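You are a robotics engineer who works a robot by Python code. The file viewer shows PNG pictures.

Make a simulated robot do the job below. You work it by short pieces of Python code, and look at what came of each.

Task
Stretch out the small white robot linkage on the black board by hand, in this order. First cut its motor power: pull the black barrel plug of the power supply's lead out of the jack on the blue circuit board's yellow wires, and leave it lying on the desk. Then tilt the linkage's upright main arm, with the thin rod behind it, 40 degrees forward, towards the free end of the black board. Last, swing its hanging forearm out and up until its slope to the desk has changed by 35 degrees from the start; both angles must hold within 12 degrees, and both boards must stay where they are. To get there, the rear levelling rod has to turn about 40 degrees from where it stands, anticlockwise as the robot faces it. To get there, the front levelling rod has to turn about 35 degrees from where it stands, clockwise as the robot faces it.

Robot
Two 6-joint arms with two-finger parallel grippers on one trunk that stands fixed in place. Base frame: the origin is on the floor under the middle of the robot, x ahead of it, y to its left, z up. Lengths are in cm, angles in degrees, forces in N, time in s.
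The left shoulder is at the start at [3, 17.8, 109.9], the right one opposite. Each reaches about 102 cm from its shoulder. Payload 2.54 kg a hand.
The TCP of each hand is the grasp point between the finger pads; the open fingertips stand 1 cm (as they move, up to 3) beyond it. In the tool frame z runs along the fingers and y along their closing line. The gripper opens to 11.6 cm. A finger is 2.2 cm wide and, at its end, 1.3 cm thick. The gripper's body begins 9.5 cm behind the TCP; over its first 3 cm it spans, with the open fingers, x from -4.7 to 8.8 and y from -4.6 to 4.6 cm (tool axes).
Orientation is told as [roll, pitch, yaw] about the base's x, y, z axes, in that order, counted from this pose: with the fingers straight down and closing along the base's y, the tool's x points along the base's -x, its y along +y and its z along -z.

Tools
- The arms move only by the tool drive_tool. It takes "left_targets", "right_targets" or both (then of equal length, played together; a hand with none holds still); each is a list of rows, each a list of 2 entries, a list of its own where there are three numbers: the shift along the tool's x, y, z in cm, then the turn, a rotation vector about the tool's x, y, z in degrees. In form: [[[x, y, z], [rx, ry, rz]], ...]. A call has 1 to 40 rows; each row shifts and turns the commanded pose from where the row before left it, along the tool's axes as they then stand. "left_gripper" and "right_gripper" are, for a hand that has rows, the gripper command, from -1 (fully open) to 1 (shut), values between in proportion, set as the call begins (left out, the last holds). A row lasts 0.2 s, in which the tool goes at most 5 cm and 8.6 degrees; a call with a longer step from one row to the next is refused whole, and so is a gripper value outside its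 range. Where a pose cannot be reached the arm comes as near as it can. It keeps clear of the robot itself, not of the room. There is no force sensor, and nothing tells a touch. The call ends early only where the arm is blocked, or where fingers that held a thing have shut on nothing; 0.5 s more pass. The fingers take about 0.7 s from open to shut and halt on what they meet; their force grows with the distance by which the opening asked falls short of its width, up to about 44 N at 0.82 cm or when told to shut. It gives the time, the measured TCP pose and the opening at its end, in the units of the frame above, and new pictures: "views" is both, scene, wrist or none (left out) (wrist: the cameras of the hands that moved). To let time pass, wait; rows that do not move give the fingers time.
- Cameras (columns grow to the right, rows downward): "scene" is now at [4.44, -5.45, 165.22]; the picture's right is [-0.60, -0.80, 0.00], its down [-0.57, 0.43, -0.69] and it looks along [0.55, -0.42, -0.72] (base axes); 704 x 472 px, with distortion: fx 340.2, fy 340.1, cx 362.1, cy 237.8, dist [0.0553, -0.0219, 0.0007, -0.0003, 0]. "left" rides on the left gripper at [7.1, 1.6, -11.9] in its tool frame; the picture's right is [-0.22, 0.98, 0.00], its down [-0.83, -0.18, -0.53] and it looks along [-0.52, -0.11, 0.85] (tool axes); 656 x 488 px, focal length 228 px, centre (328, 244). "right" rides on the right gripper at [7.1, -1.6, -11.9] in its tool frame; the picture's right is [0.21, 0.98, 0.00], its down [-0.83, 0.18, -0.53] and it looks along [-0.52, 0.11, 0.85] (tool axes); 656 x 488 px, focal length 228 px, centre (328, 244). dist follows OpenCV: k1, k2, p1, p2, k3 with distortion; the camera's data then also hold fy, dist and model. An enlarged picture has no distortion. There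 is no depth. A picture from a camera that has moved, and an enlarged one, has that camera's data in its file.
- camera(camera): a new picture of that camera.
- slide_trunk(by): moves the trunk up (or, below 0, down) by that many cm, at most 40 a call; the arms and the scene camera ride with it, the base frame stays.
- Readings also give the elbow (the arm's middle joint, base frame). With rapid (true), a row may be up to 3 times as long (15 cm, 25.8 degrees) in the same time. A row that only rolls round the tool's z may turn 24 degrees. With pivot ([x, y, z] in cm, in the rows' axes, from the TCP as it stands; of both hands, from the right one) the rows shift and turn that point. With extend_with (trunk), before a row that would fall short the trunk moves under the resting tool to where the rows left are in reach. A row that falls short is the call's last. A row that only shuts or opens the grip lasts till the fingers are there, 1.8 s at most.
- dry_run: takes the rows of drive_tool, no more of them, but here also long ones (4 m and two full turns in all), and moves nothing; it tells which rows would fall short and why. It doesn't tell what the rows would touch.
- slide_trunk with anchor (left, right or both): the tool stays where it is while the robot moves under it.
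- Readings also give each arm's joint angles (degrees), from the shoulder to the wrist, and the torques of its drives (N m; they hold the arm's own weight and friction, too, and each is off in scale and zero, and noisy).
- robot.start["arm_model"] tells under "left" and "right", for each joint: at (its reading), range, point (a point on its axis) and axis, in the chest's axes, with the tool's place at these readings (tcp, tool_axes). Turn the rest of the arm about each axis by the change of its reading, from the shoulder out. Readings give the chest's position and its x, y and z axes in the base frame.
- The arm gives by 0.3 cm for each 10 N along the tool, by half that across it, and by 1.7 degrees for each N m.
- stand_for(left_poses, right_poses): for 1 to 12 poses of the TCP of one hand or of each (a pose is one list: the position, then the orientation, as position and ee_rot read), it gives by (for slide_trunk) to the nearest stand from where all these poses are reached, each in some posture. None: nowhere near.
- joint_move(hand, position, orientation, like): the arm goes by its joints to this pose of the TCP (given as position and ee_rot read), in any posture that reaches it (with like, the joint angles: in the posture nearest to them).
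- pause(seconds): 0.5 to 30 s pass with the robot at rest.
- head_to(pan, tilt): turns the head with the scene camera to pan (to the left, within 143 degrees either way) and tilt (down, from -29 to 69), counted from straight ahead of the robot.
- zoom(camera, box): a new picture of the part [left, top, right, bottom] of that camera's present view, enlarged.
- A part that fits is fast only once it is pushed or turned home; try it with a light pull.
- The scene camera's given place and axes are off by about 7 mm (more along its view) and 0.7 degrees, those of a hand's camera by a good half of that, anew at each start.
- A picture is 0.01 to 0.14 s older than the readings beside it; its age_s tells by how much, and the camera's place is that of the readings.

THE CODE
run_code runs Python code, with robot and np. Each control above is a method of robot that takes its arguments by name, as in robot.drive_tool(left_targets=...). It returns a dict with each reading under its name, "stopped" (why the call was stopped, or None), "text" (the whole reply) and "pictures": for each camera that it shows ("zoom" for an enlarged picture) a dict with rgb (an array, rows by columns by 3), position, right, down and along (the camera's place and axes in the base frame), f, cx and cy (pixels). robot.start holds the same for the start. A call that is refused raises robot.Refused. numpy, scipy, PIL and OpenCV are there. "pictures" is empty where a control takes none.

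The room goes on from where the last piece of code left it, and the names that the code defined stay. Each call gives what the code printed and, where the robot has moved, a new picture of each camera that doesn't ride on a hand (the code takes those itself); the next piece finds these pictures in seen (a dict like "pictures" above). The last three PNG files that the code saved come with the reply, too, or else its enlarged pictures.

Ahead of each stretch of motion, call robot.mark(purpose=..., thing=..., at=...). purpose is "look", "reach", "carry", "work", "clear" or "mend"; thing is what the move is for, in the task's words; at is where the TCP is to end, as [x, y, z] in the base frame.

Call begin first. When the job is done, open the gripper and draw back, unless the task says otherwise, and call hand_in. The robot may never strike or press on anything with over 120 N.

Request:
begin()

```text
The code runs in /workdir/runs/start0.
time: 0.0
left_position: [54.34, 9.46, 109.03]
left_ee_rot: [0.0, 0.1, 0.0]
left_opening: 11.57
left_joint angles: [-9.1, 17.4, 0.0, 107.7, 0.0, 89.9, 9.1]
left_joint torques: [1.95, -15.95, 0.03, -8.67, 0.04, -0.07, -0.21]
left_elbow: [13.75, 15.94, 143.69]
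right_position: [42.19, -39.46, 113.19]
right_ee_rot: [0.0, 0.1, 0.0]
right_opening: 11.6
right_joint angles: [29.0, 4.3, 0.0, 102.7, 0.0, 89.9, -28.9]
right_joint torques: [-0.84, -11.51, 1.2, -17.63, 0.11, 0.0, 0.11]
right_elbow: [5.39, -19.25, 145.45]
trunk travel left (down, up): [-14.7, 39.3]
chest position: [0.29, -0.08, 109.76]
chest axes: [[1.0, -0.0002, -0.0024], [0.0002, 1.0, 0.0007], [0.0024, -0.0007, 1.0]]
head pan, tilt: [-37.2, 45.9]
at 0 s; pictures: scene
```

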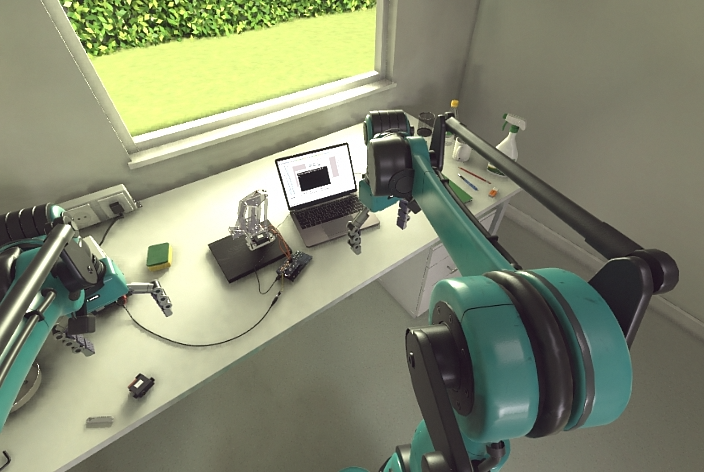

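```python
import json
print(robot.start.keys())
print(robot.start['arm_model'])
p=robot.start['pictures']['scene']
print({k:v for k,v in p.items() if k!='rgb'})
z1=robot.zoom(camera='scene',box=[200,175,330,305])
z2=robot.zoom(camera='scene',box=[220,180,295,260])
z3=robot.zoom(camera='scene',box=[240,240,320,320])
print({k:v for k,v in z1['pictures']['zoom'].items() if k!='rgb'}, z1['pictures']['zoom']['rgb'].shape)
```

```text
dict_keys(['stopped', 'text', 'time', 'left_position', 'left_ee_rot', 'left_opening', 'left_joint angles', 'left_joint torques', 'left_elbow', 'right_position', 'right_ee_rot', 'right_opening', 'right_joint angles', 'right_joint torques', 'right_elbow', 'trunk travel left (down, up)', 'chest position', 'chest axes', 'head pan, tilt', 'pictures', 'arm_model'])
{'left': {'at': [-9.12, 17.44, 0.0, 107.7, -0.01, 89.91, 9.1], 'range': [[-129.0, 129.0], [-52.0, 84.0], [0.0, 0.0], [28.0, 167.0], [-164.0, 164.0], [-115.0, 115.0], [-172.0, 172.0]], 'point': [[2.77, 17.88, -16.25], [2.73, 17.89, 0.13], [5.85, 17.4, 10.25], [13.11, 16.24, 33.89], [43.84, 11.3, 24.04], [53.71, 9.72, 24.07], [53.74, 9.71, 17.57]], 'axis': [[-0.0024, 0.0007, 1.0], [0.0, 0.0, 0.0], [0.0, 0.0, 0.0], [0.0, 0.0, 0.0], [-0.9874, 0.1585, -0.0025], [0.1585, 0.9874, -0.0001], [-0.0039, 0.0007, 1.0]], 'slides': [False, False, False, False, False, False, False], 'tcp': [53.81, 9.7, -0.43], 'tool_axes': [[-1.0, 0.0003, -0.0039], [0.0003, 1.0, -0.0007], [0.0039, -0.0007, -1.0]]}, 'right': {'at': [28.95, 4.27, 0.0, 102.65, 0.04, 89.92, -28.94], 'range': [[-129.0, 129.0], [-52.0, 84.0], [0.0, 0.0], [28.0, 167.0], [-164.0, 164.0], [-115.0, 115.0], [-172.0, 172.0]], 'point': [[2.77, -17.75, -16.22], [2.73, -17.73, 0.15], [3.4, -18.11, 10.73], [4.95, -18.98, 35.42], [32.83, -34.4, 28.35], [41.58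, -39.25, 28.37], [41.61, -39.25, 21.87]], 'axis': [[0.0024, -0.0007, -1.0], [0.0, 0.0, 0.0], [0.0, 0.0, 0.0], [0.0, 0.0, 0.0], [0.875, -0.4841, 0.0025], [0.4841, 0.875, 0.0012], [0.0039, -0.0008, -1.0]], 'slides': [False, False, False, False, False, False, False], 'tcp': [41.68, -39.27, 3.87], 'tool_axes': [[-1.0, 0.0003, -0.0039], [0.0002, 1.0, -0.0008], [0.0039, -0.0008, -1.0]]}}
{'position': array([  4.44,  -5.45, 165.22]), 'right': array([-0.6042, -0.7968,  0.0009]), 'down': array([-0.5742,  0.4347, -0.6938]), 'along': array([ 0.5524, -0.4197, -0.7202]), 'f': 340.2, 'cx': 362.1, 'cy': 237.8, 'fy': 340.1, 'dist': array([ 0.0553, -0.0219,  0.0007, -0.0003,  0.    ]), 'model': 'radial', 'age_s': 0.035}
{'position': array([  4.44,  -5.45, 165.22]), 'right': array([-0.6042, -0.7968,  0.0009]), 'down': array([-0.5742,  0.4347, -0.6938]), 'along': array([ 0.5524, -0.4197, -0.7202]), 'f': 1242.7, 'cx': 703.0, 'cy': 228.8, 'age_s': 0.035} (474, 704, 3)
at 0 s; pictures: 002_zoom.png, 003_zoom.png, 004_zoom.png
```

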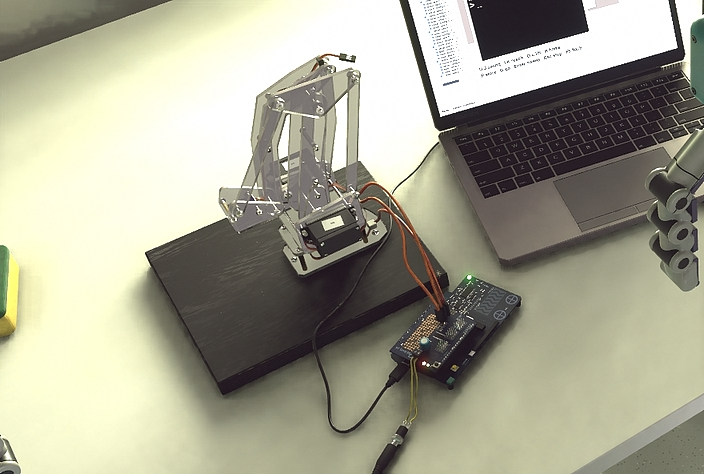

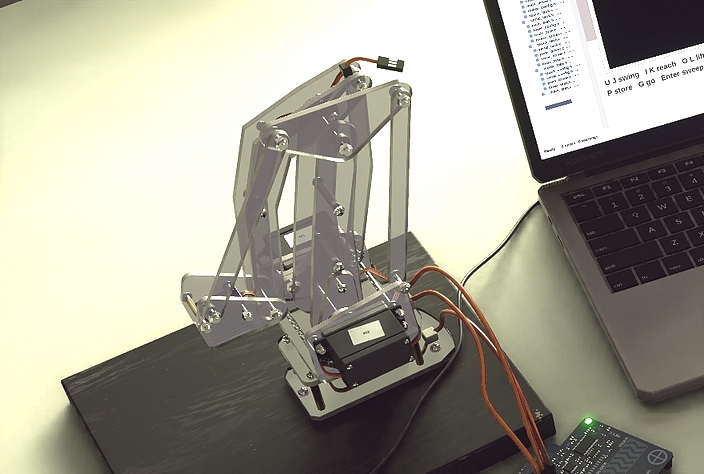

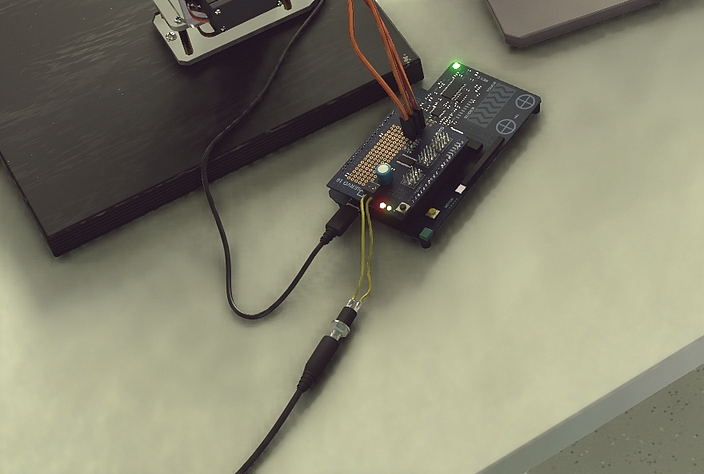

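```python
from PIL import Image, ImageDraw
import cv2
from scipy.spatial.transform import Rotation as Rot
def save(p,name,scale=1):
    im=Image.fromarray(p['rgb'] if isinstance(p,dict) else p)
    if scale!=1: im=im.resize((int(im.width*scale),int(im.height*scale)),Image.LANCZOS)
    im.save(name)
def cam(c): return robot.camera(camera=c)['pictures'][c]
def zoom(c,box): return robot.zoom(camera=c,box=[float(b) for b in box])['pictures']['zoom']
L0=cam('left');R0=cam('right');S0=cam('scene')
save(L0,'L0.png',1.5);save(R0,'R0.png',1.5);save(S0,'S0.png',2)
for p in (L0,R0): print({k:v for k,v in p.items() if k!='rgb'})
```

```text
{'position': array([ 47.39,  11.12, 120.85]), 'right': array([ 2.161e-01,  9.764e-01, -4.000e-04]), 'down': array([ 0.8261, -0.1827,  0.533 ]), 'along': array([ 0.5203, -0.1155, -0.8461]), 'f': 227.5, 'cx': 328.0, 'cy': 244.0, 'age_s': 0.032}
{'position': array([ 35.13, -40.96, 125.21]), 'right': array([-2.144e-01,  9.768e-01,  8.000e-04]), 'down': array([0.8266, 0.1809, 0.533 ]), 'along': array([ 0.5205,  0.115 , -0.8461]), 'f': 227.5, 'cx': 328.0, 'cy': 244.0, 'age_s': 0.027}
at 0 s; pictures: L0.png, R0.png, S0.png
```

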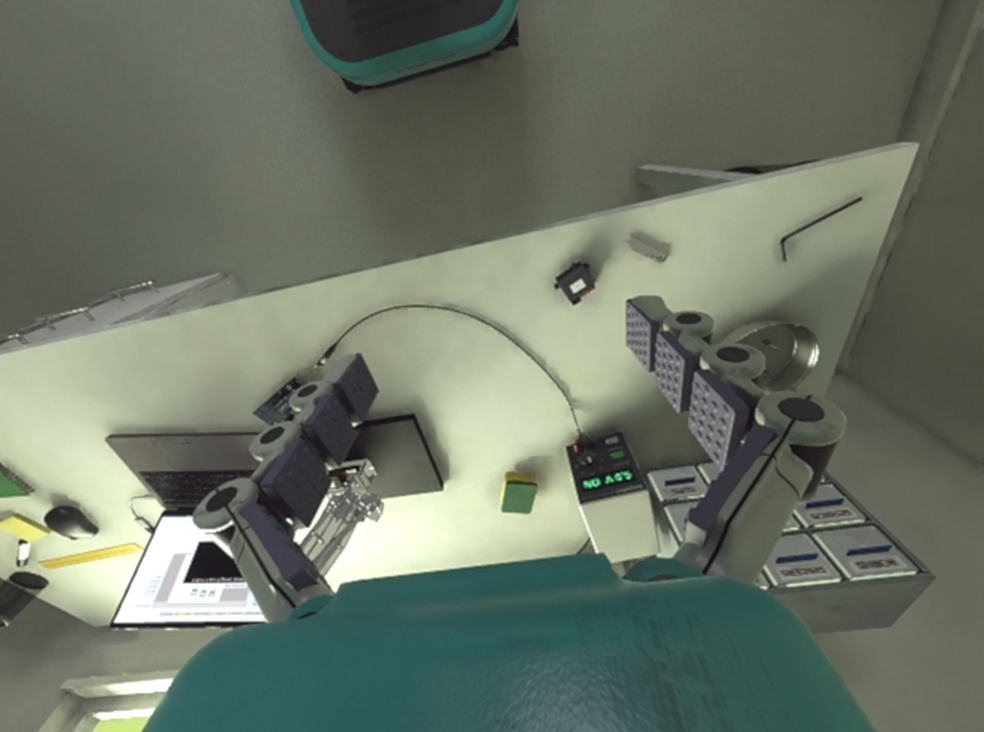

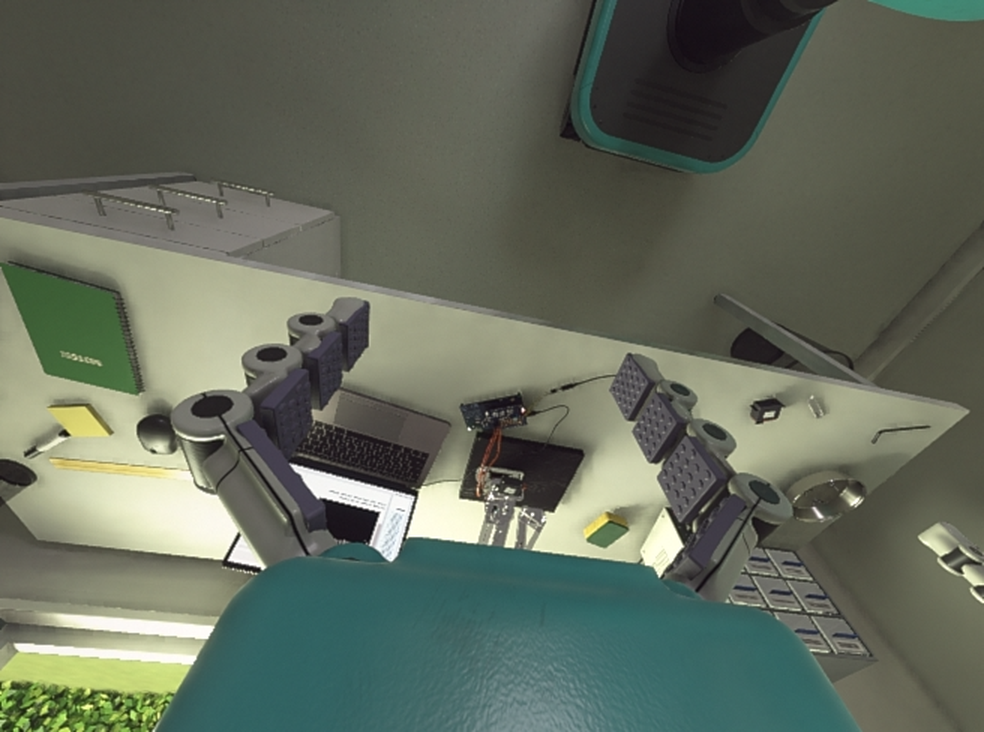

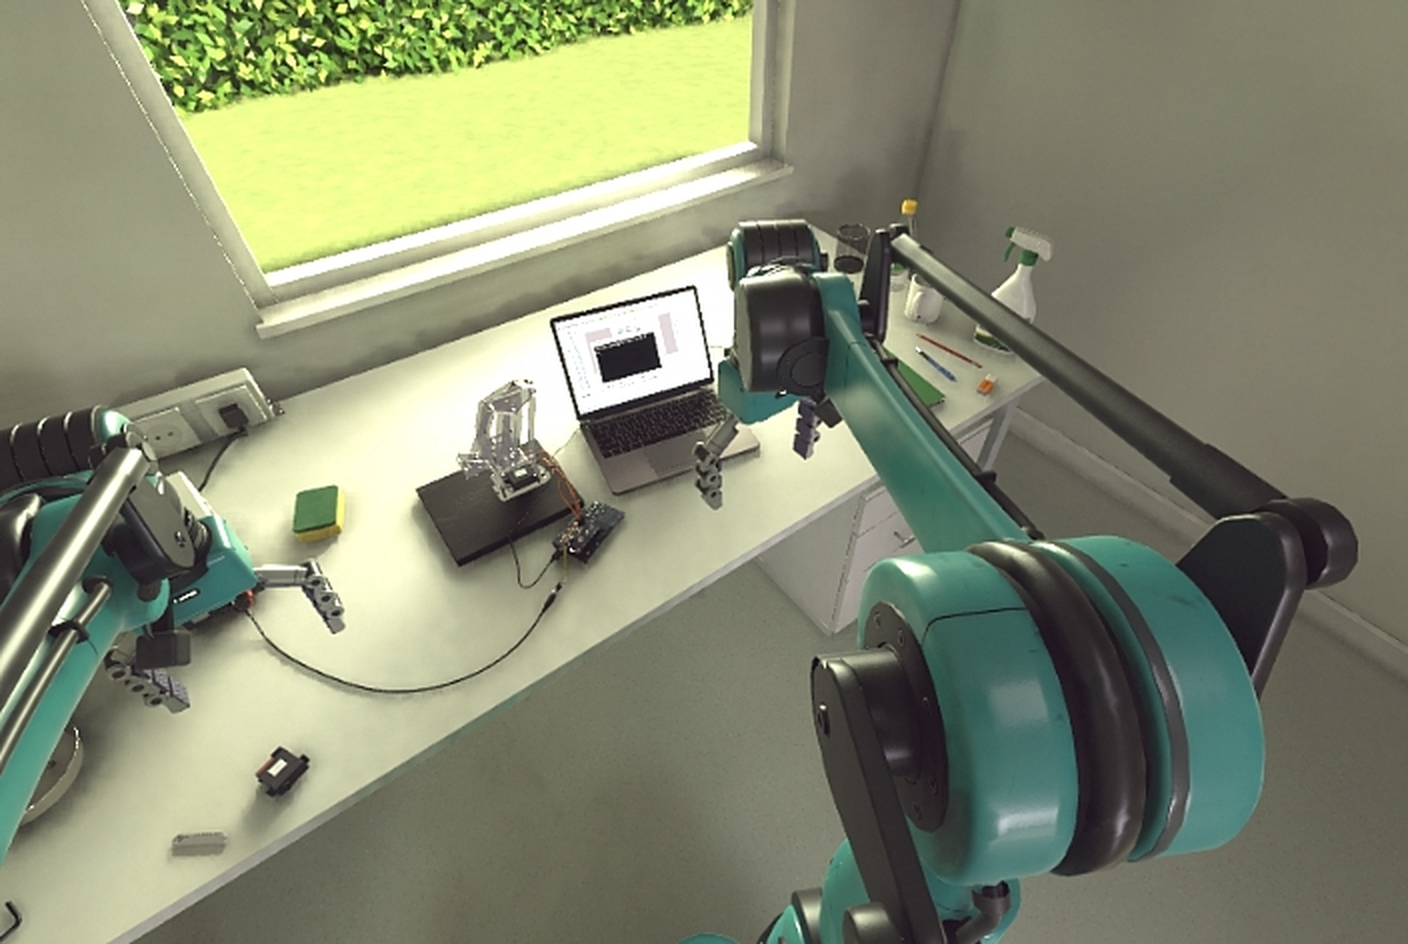

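```python
Rz1=zoom('right',[295,235,415,375])
Lz1=zoom('left',[160,215,310,395])
Sz1=z1['pictures']['zoom'];Sz2=z2['pictures']['zoom'];Sz3=z3['pictures']['zoom']
save(Rz1,'a.png',2);save(Lz1,'b.png',2);save(Sz1,'c.png',2)
print(Rz1['rgb'].shape,Lz1['rgb'].shape)
```

```text
(488, 656, 3) (488, 656, 3)
at 0 s; pictures: a.png, b.png, c.png
```

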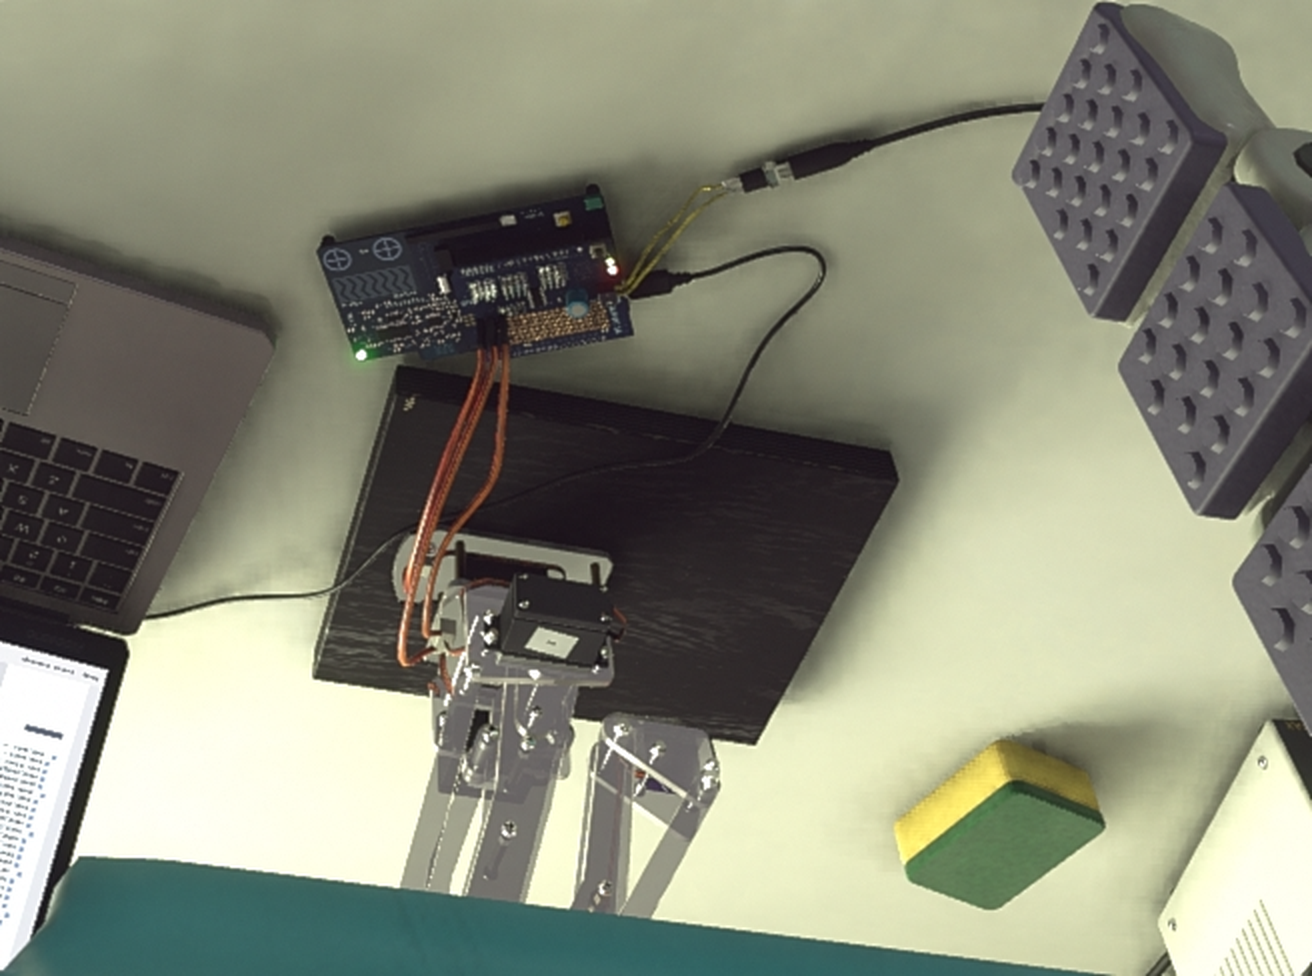

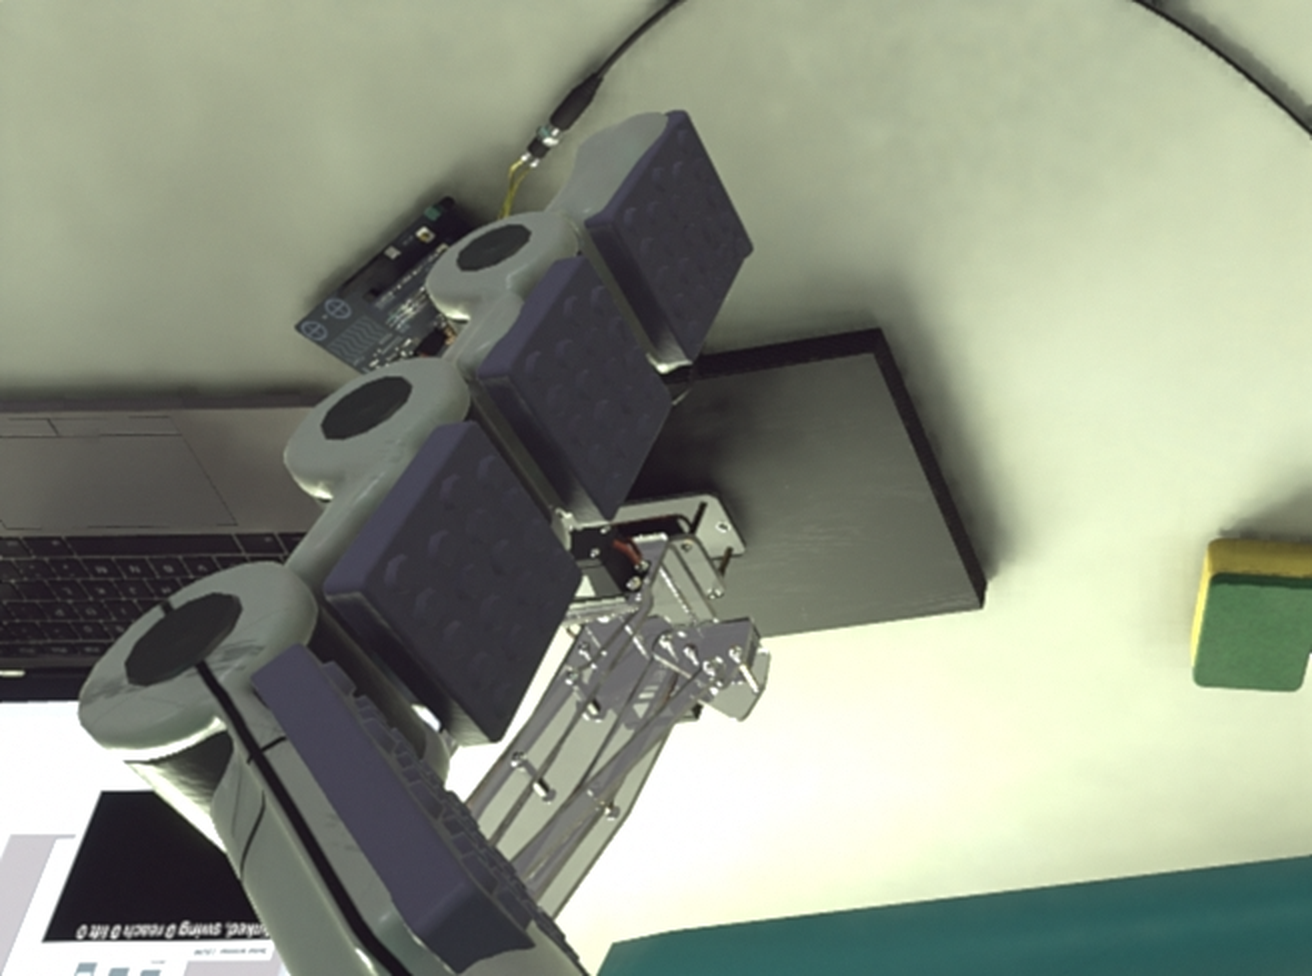

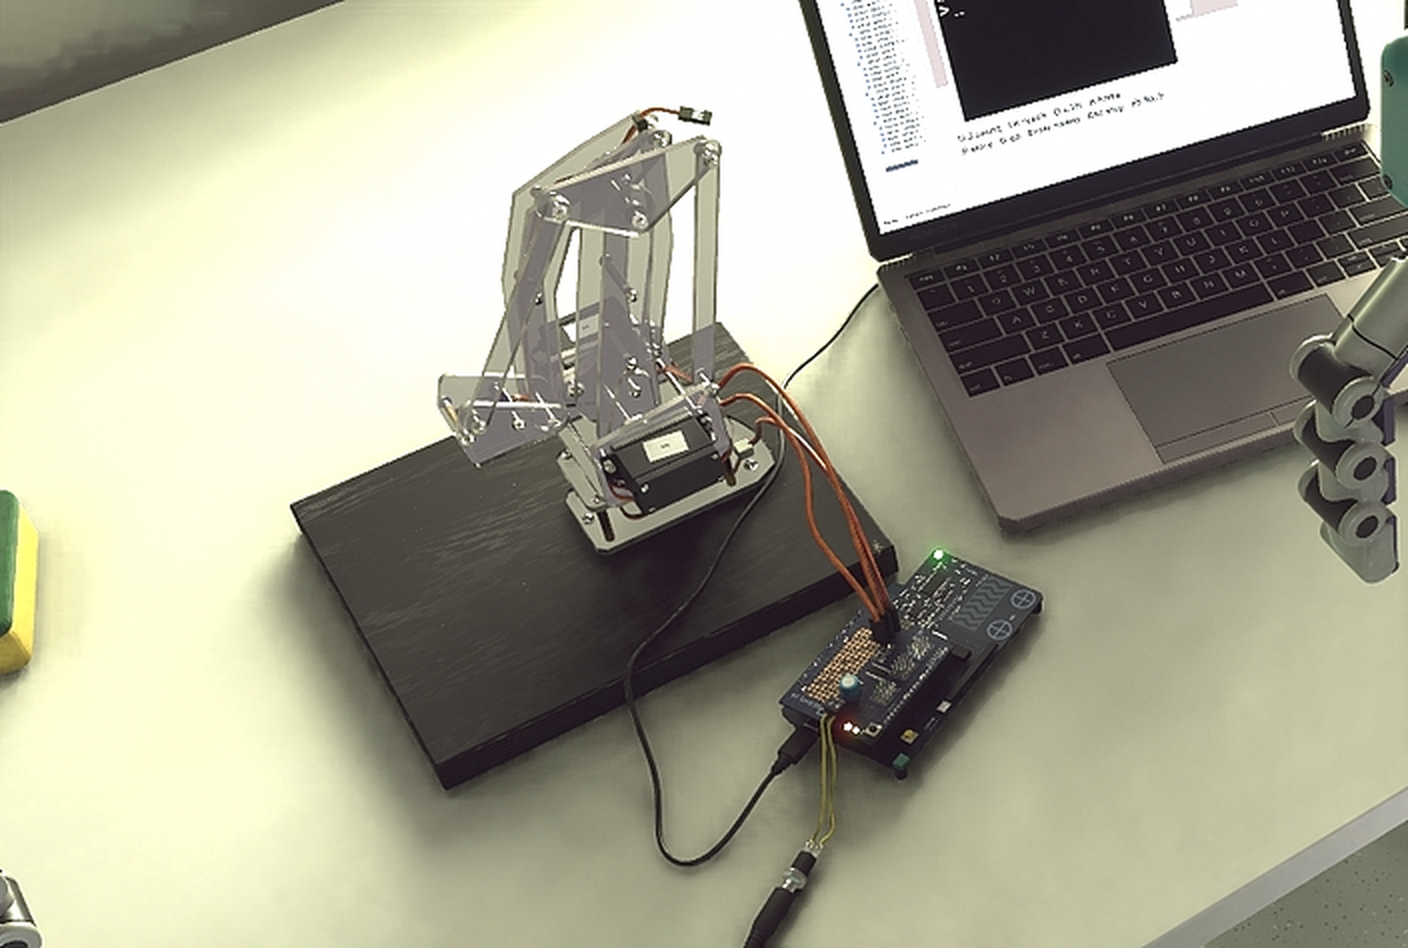

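```python
np.set_printoptions(precision=2,suppress=True)
def ray(p,u,v,s=1):
    u=(u+0.5)/s-0.5;v=(v+0.5)/s-0.5
    if 'dist' in p:
        K=np.array([[p['f'],0,p['cx']],[0,p['fy'],p['cy']],[0,0,1]])
        x,y=cv2.undistortPoints(np.array([[[u,v]]],float),K,np.array(p['dist']))[0,0]
    else: x=(u-p['cx'])/p['f'];y=(v-p['cy'])/p['f']
    d=np.array(p['along'])+x*np.array(p['right'])+y*np.array(p['down'])
    return np.array(p['position'],float),d/np.linalg.norm(d)
def tri(*rs):
    A=np.zeros((3,3));b=np.zeros(3)
    for o,d in rs:
        M=np.eye(3)-np.outer(d,d);A+=M;b+=M@o
    X=np.linalg.solve(A,b)
    return X,np.array([np.linalg.norm(np.cross(X-o,d)) for o,d in rs])
def atz(r,z):
    o,d=r;return o+d*(z-o[2])/d[2]
def proj(p,X,s=1):
    d=np.array(X,float)-p['position'];zz=d@p['along'];x=d@p['right']/zz;y=d@p['down']/zz
    if 'dist' in p:
        k1,k2,p1,p2,k3=p['dist'];r2=x*x+y*y;k=1+k1*r2+k2*r2*r2
        x,y=x*k+2*p1*x*y+p2*(r2+2*x*x),y*k+p1*(r2+2*y*y)+2*p2*x*y
    return np.array([(p['f']*x+p['cx']+.5)*s-.5,(p['f']*y+p['cy']+.5)*s-.5])
print('board near-left top',tri(ray(Sz1,440,768,2),ray(Rz1,898,481,2),ray(Lz1,874,352,2)))
print('board near-left bottom',tri(ray(Sz1,446,790,2),ray(Rz1,890,452,2),ray(Lz1,880,328,2)))
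print('board far-left top',tri(ray(Sz1,290,505,2),ray(Rz1,755,745,2),ray(Lz1,982,608,2)))
print('board far-right top',tri(ray(Sz1,720,322,2),ray(Rz1,314,678,2)))
print('board near-right top',tri(ray(Sz1,897,547,2),ray(Rz1,397,390,2)))
print('led',tri(ray(Sz1,938,554,2),ray(Rz1,361,355,2)))
print('nut',tri(ray(Sz1,795,878,2),ray(Rz1,772,174,2),ray(Lz1,546,138,2)))
print('green btn',tri(ray(Sz1,901,760,2),ray(Rz1,593,203,2),ray(Lz1,433,212,2)))
Sj=zoom('scene',[262,278,294,310]);Rj=zoom('right',[348,242,394,276]);Lj=zoom('left',[198,222,238,252])
save(Sj,'a.png',2);save(Rj,'b.png',2);save(Lj,'c.png',2)
```

```text
board near-left top (array([ 83.09, -11.16,  75.84]), array([0.64, 0.32, 0.34]))
board near-left bottom (array([ 83.05, -11.1 ,  74.2 ]), array([0.67, 0.34, 0.34]))
board far-left top (array([102.51, -11.54,  75.87]), array([0.73, 0.35, 0.4 ]))
board far-right top (array([101.27, -34.21,  76.63]), array([0.44, 0.44]))
board near-right top (array([ 81.62, -33.86,  76.91]), array([0.4, 0.4]))
led (array([ 80.96, -35.55,  75.88]), array([0.39, 0.39]))
nut (array([ 69.02, -21.37,  74.85]), array([0.54, 0.37, 0.21]))
green btn (array([ 71.49, -28.02,  75.24]), array([0.59, 0.27, 0.33]))
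at 0 s; pictures: a.png, b.png, c.png
```

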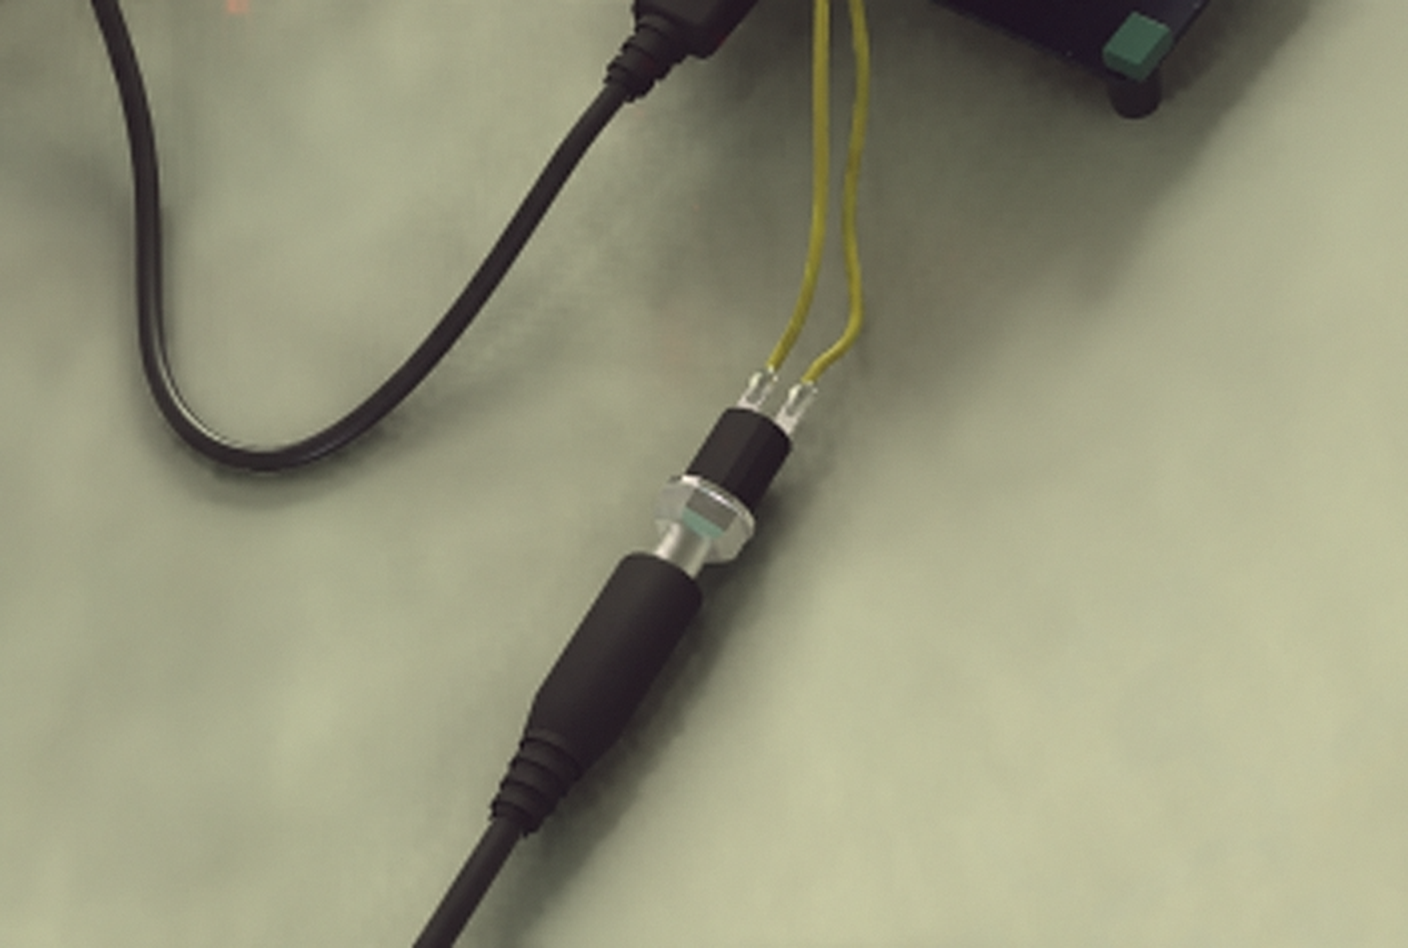

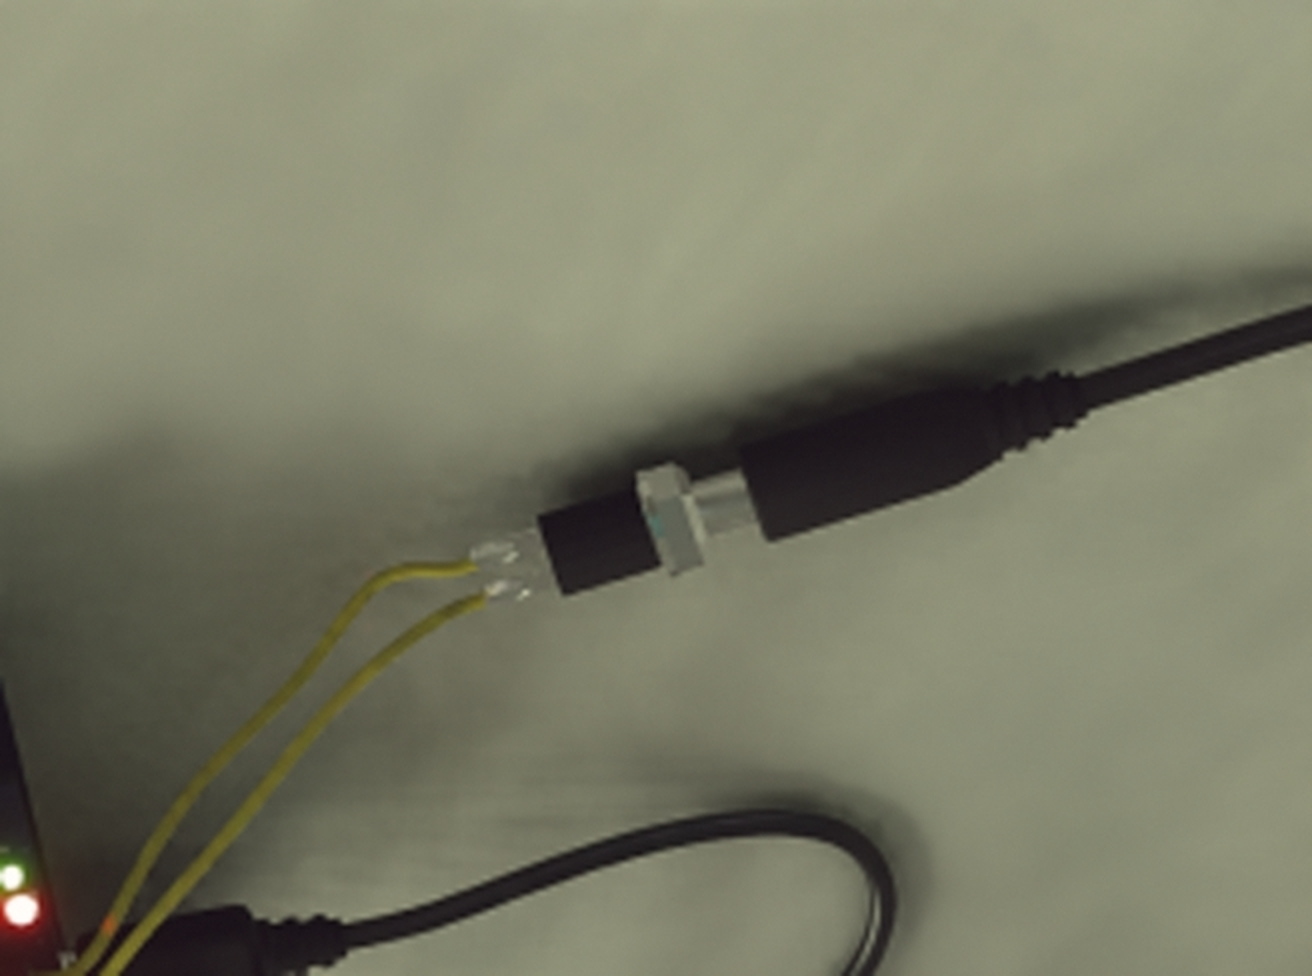

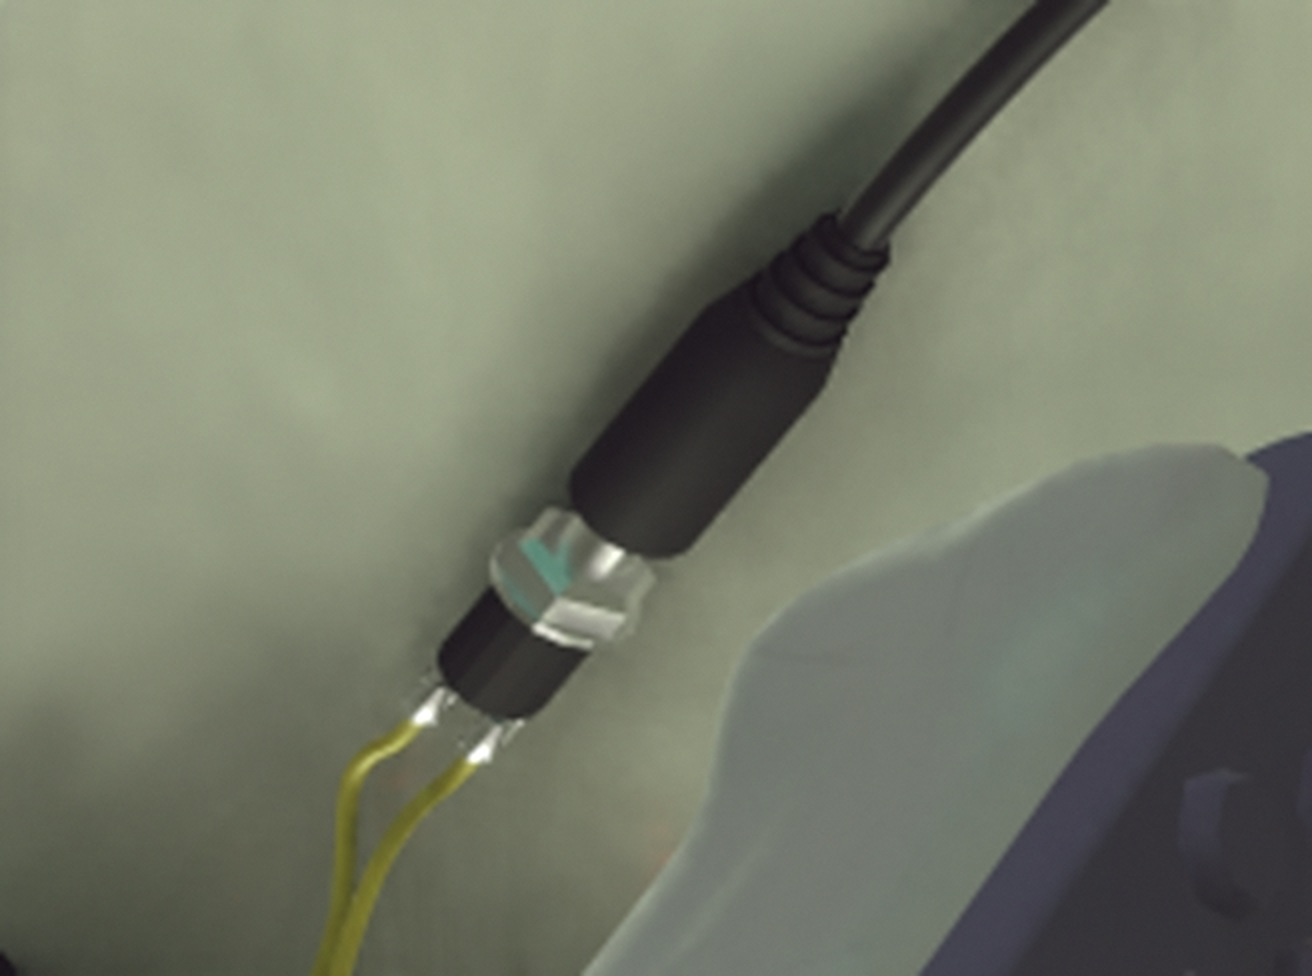

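```python
pts={'relief_end':[(513,818),(1087,394),(860,238)],
'plug_front':[(668,577),(755,493),(628,515)],
'nut':[(705,520),(668,519),(567,580)],
'jack_back':[(759,432),(550,555),(487,675)],
'tabA':[(808,380),(474,568),(416,725)],
'tabB':[(773,367),(486,599),(472,765)]}
for k,v in pts.items():
    rs=[ray(p,*q,2) for p,q in zip((Sj,Rj,Lj),v)]
    print(k,tri(*rs),tri(*rs[1:]))
Sa=zoom('scene',[228,184,280,222]);Sb=zoom('scene',[224,215,282,254])
save(Sa,'a.png',2);save(Sb,'b.png',2);save(Sz2,'c.png',2)
```

```text
relief_end (array([ 66.86, -17.96,  74.75]), array([0.65, 0.36, 0.34])) (array([ 66.73, -17.77,  74.42]), array([0.06, 0.06]))
plug_front (array([ 68.64, -20.67,  74.72]), array([0.61, 0.33, 0.31])) (array([ 68.52, -20.5 ,  74.42]), array([0.05, 0.05]))
nut (array([ 69.09, -21.37,  74.69]), array([0.57, 0.3 , 0.3 ])) (array([ 68.97, -21.22,  74.42]), array([0.03, 0.03]))
jack_back (array([ 69.74, -22.35,  74.7 ]), array([0.58, 0.29, 0.31])) (array([ 69.61, -22.21,  74.42]), array([0.02, 0.02]))
tabA (array([ 70.  , -23.06,  74.75]), array([0.58, 0.29, 0.31])) (array([ 69.88, -22.9 ,  74.48]), array([0.02, 0.02]))
tabB (array([ 70.4 , -22.83,  74.72]), array([0.59, 0.33, 0.29])) (array([ 70.27, -22.67,  74.45]), array([0.05, 0.05]))
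at 0 s; pictures: a.png, b.png, c.png
```

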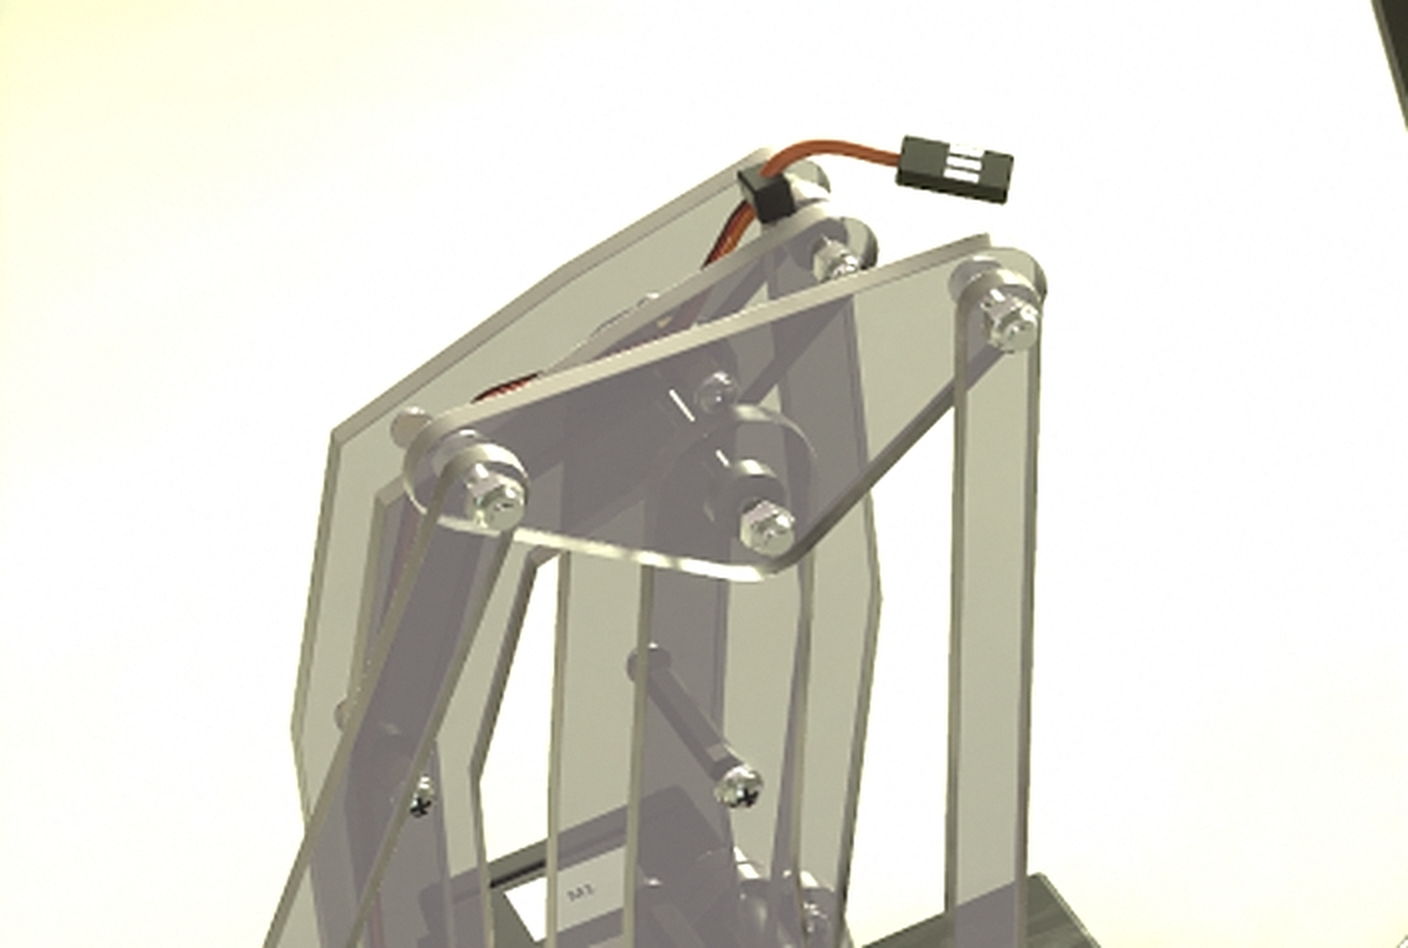

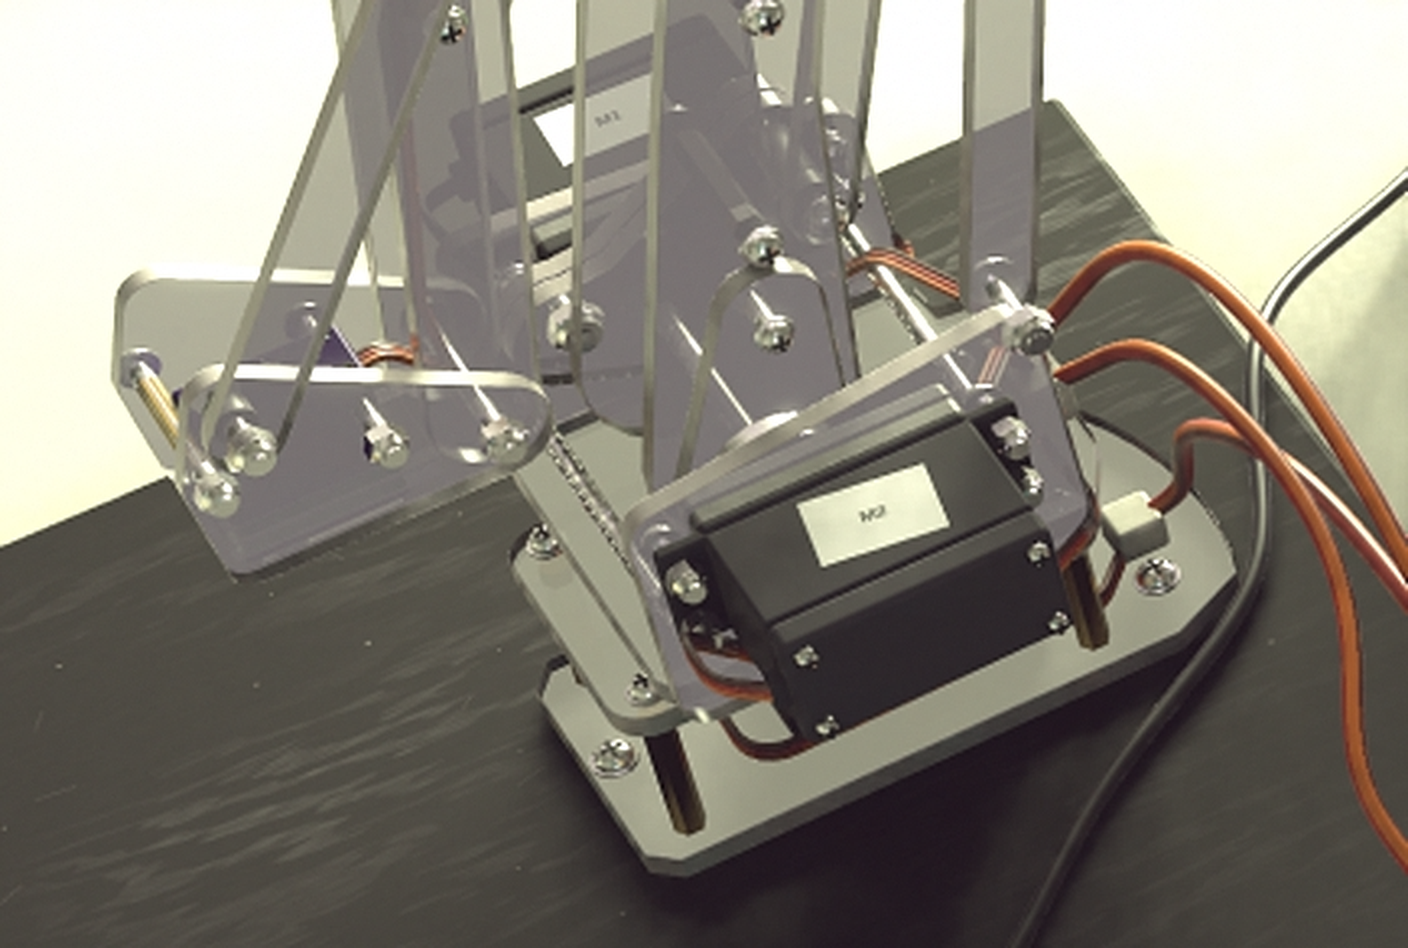

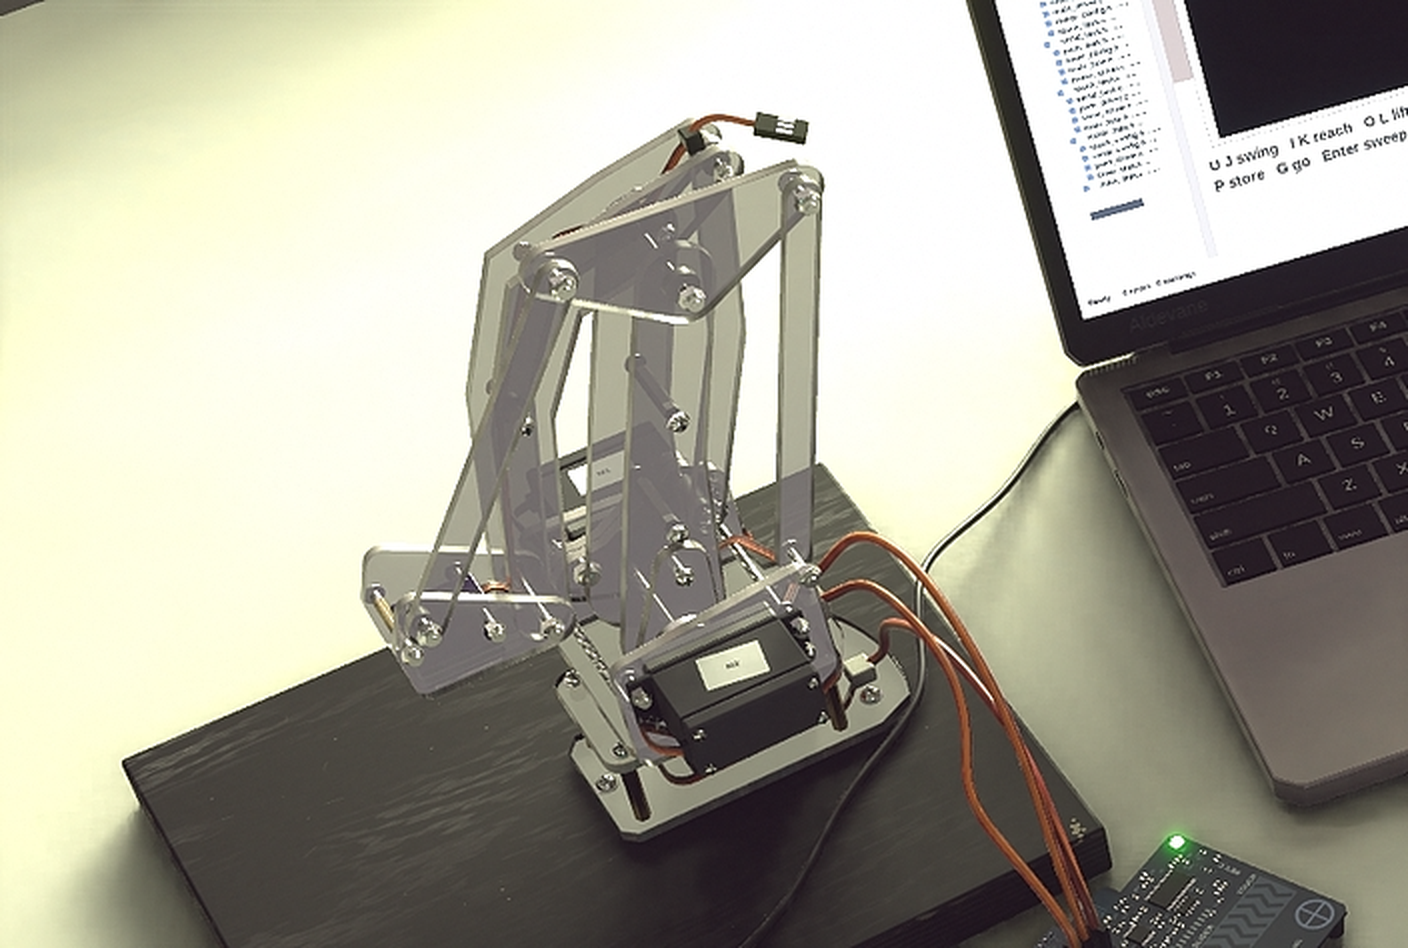

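```python
Ra=zoom('right',[312,308,372,368]);La=zoom('left',[195,305,265,385])
save(Ra,'a.png',2);save(La,'b.png',2)
print(robot.start['text'])
```

```text
time: 0.0
left_position: [54.34, 9.46, 109.03]
left_ee_rot: [0.0, 0.1, 0.0]
left_opening: 11.57
left_joint angles: [-9.1, 17.4, 0.0, 107.7, 0.0, 89.9, 9.1]
left_joint torques: [1.95, -15.95, 0.03, -8.67, 0.04, -0.07, -0.21]
left_elbow: [13.75, 15.94, 143.69]
right_position: [42.19, -39.46, 113.19]
right_ee_rot: [0.0, 0.1, 0.0]
right_opening: 11.6
right_joint angles: [29.0, 4.3, 0.0, 102.7, 0.0, 89.9, -28.9]
right_joint torques: [-0.84, -11.51, 1.2, -17.63, 0.11, 0.0, 0.11]
right_elbow: [5.39, -19.25, 145.45]
trunk travel left (down, up): [-14.7, 39.3]
chest position: [0.29, -0.08, 109.76]
chest axes: [[1.0, -0.0002, -0.0024], [0.0002, 1.0, 0.0007], [0.0024, -0.0007, 1.0]]
head pan, tilt: [-37.2, 45.9]
at 0 s; pictures: a.png, b.png
```

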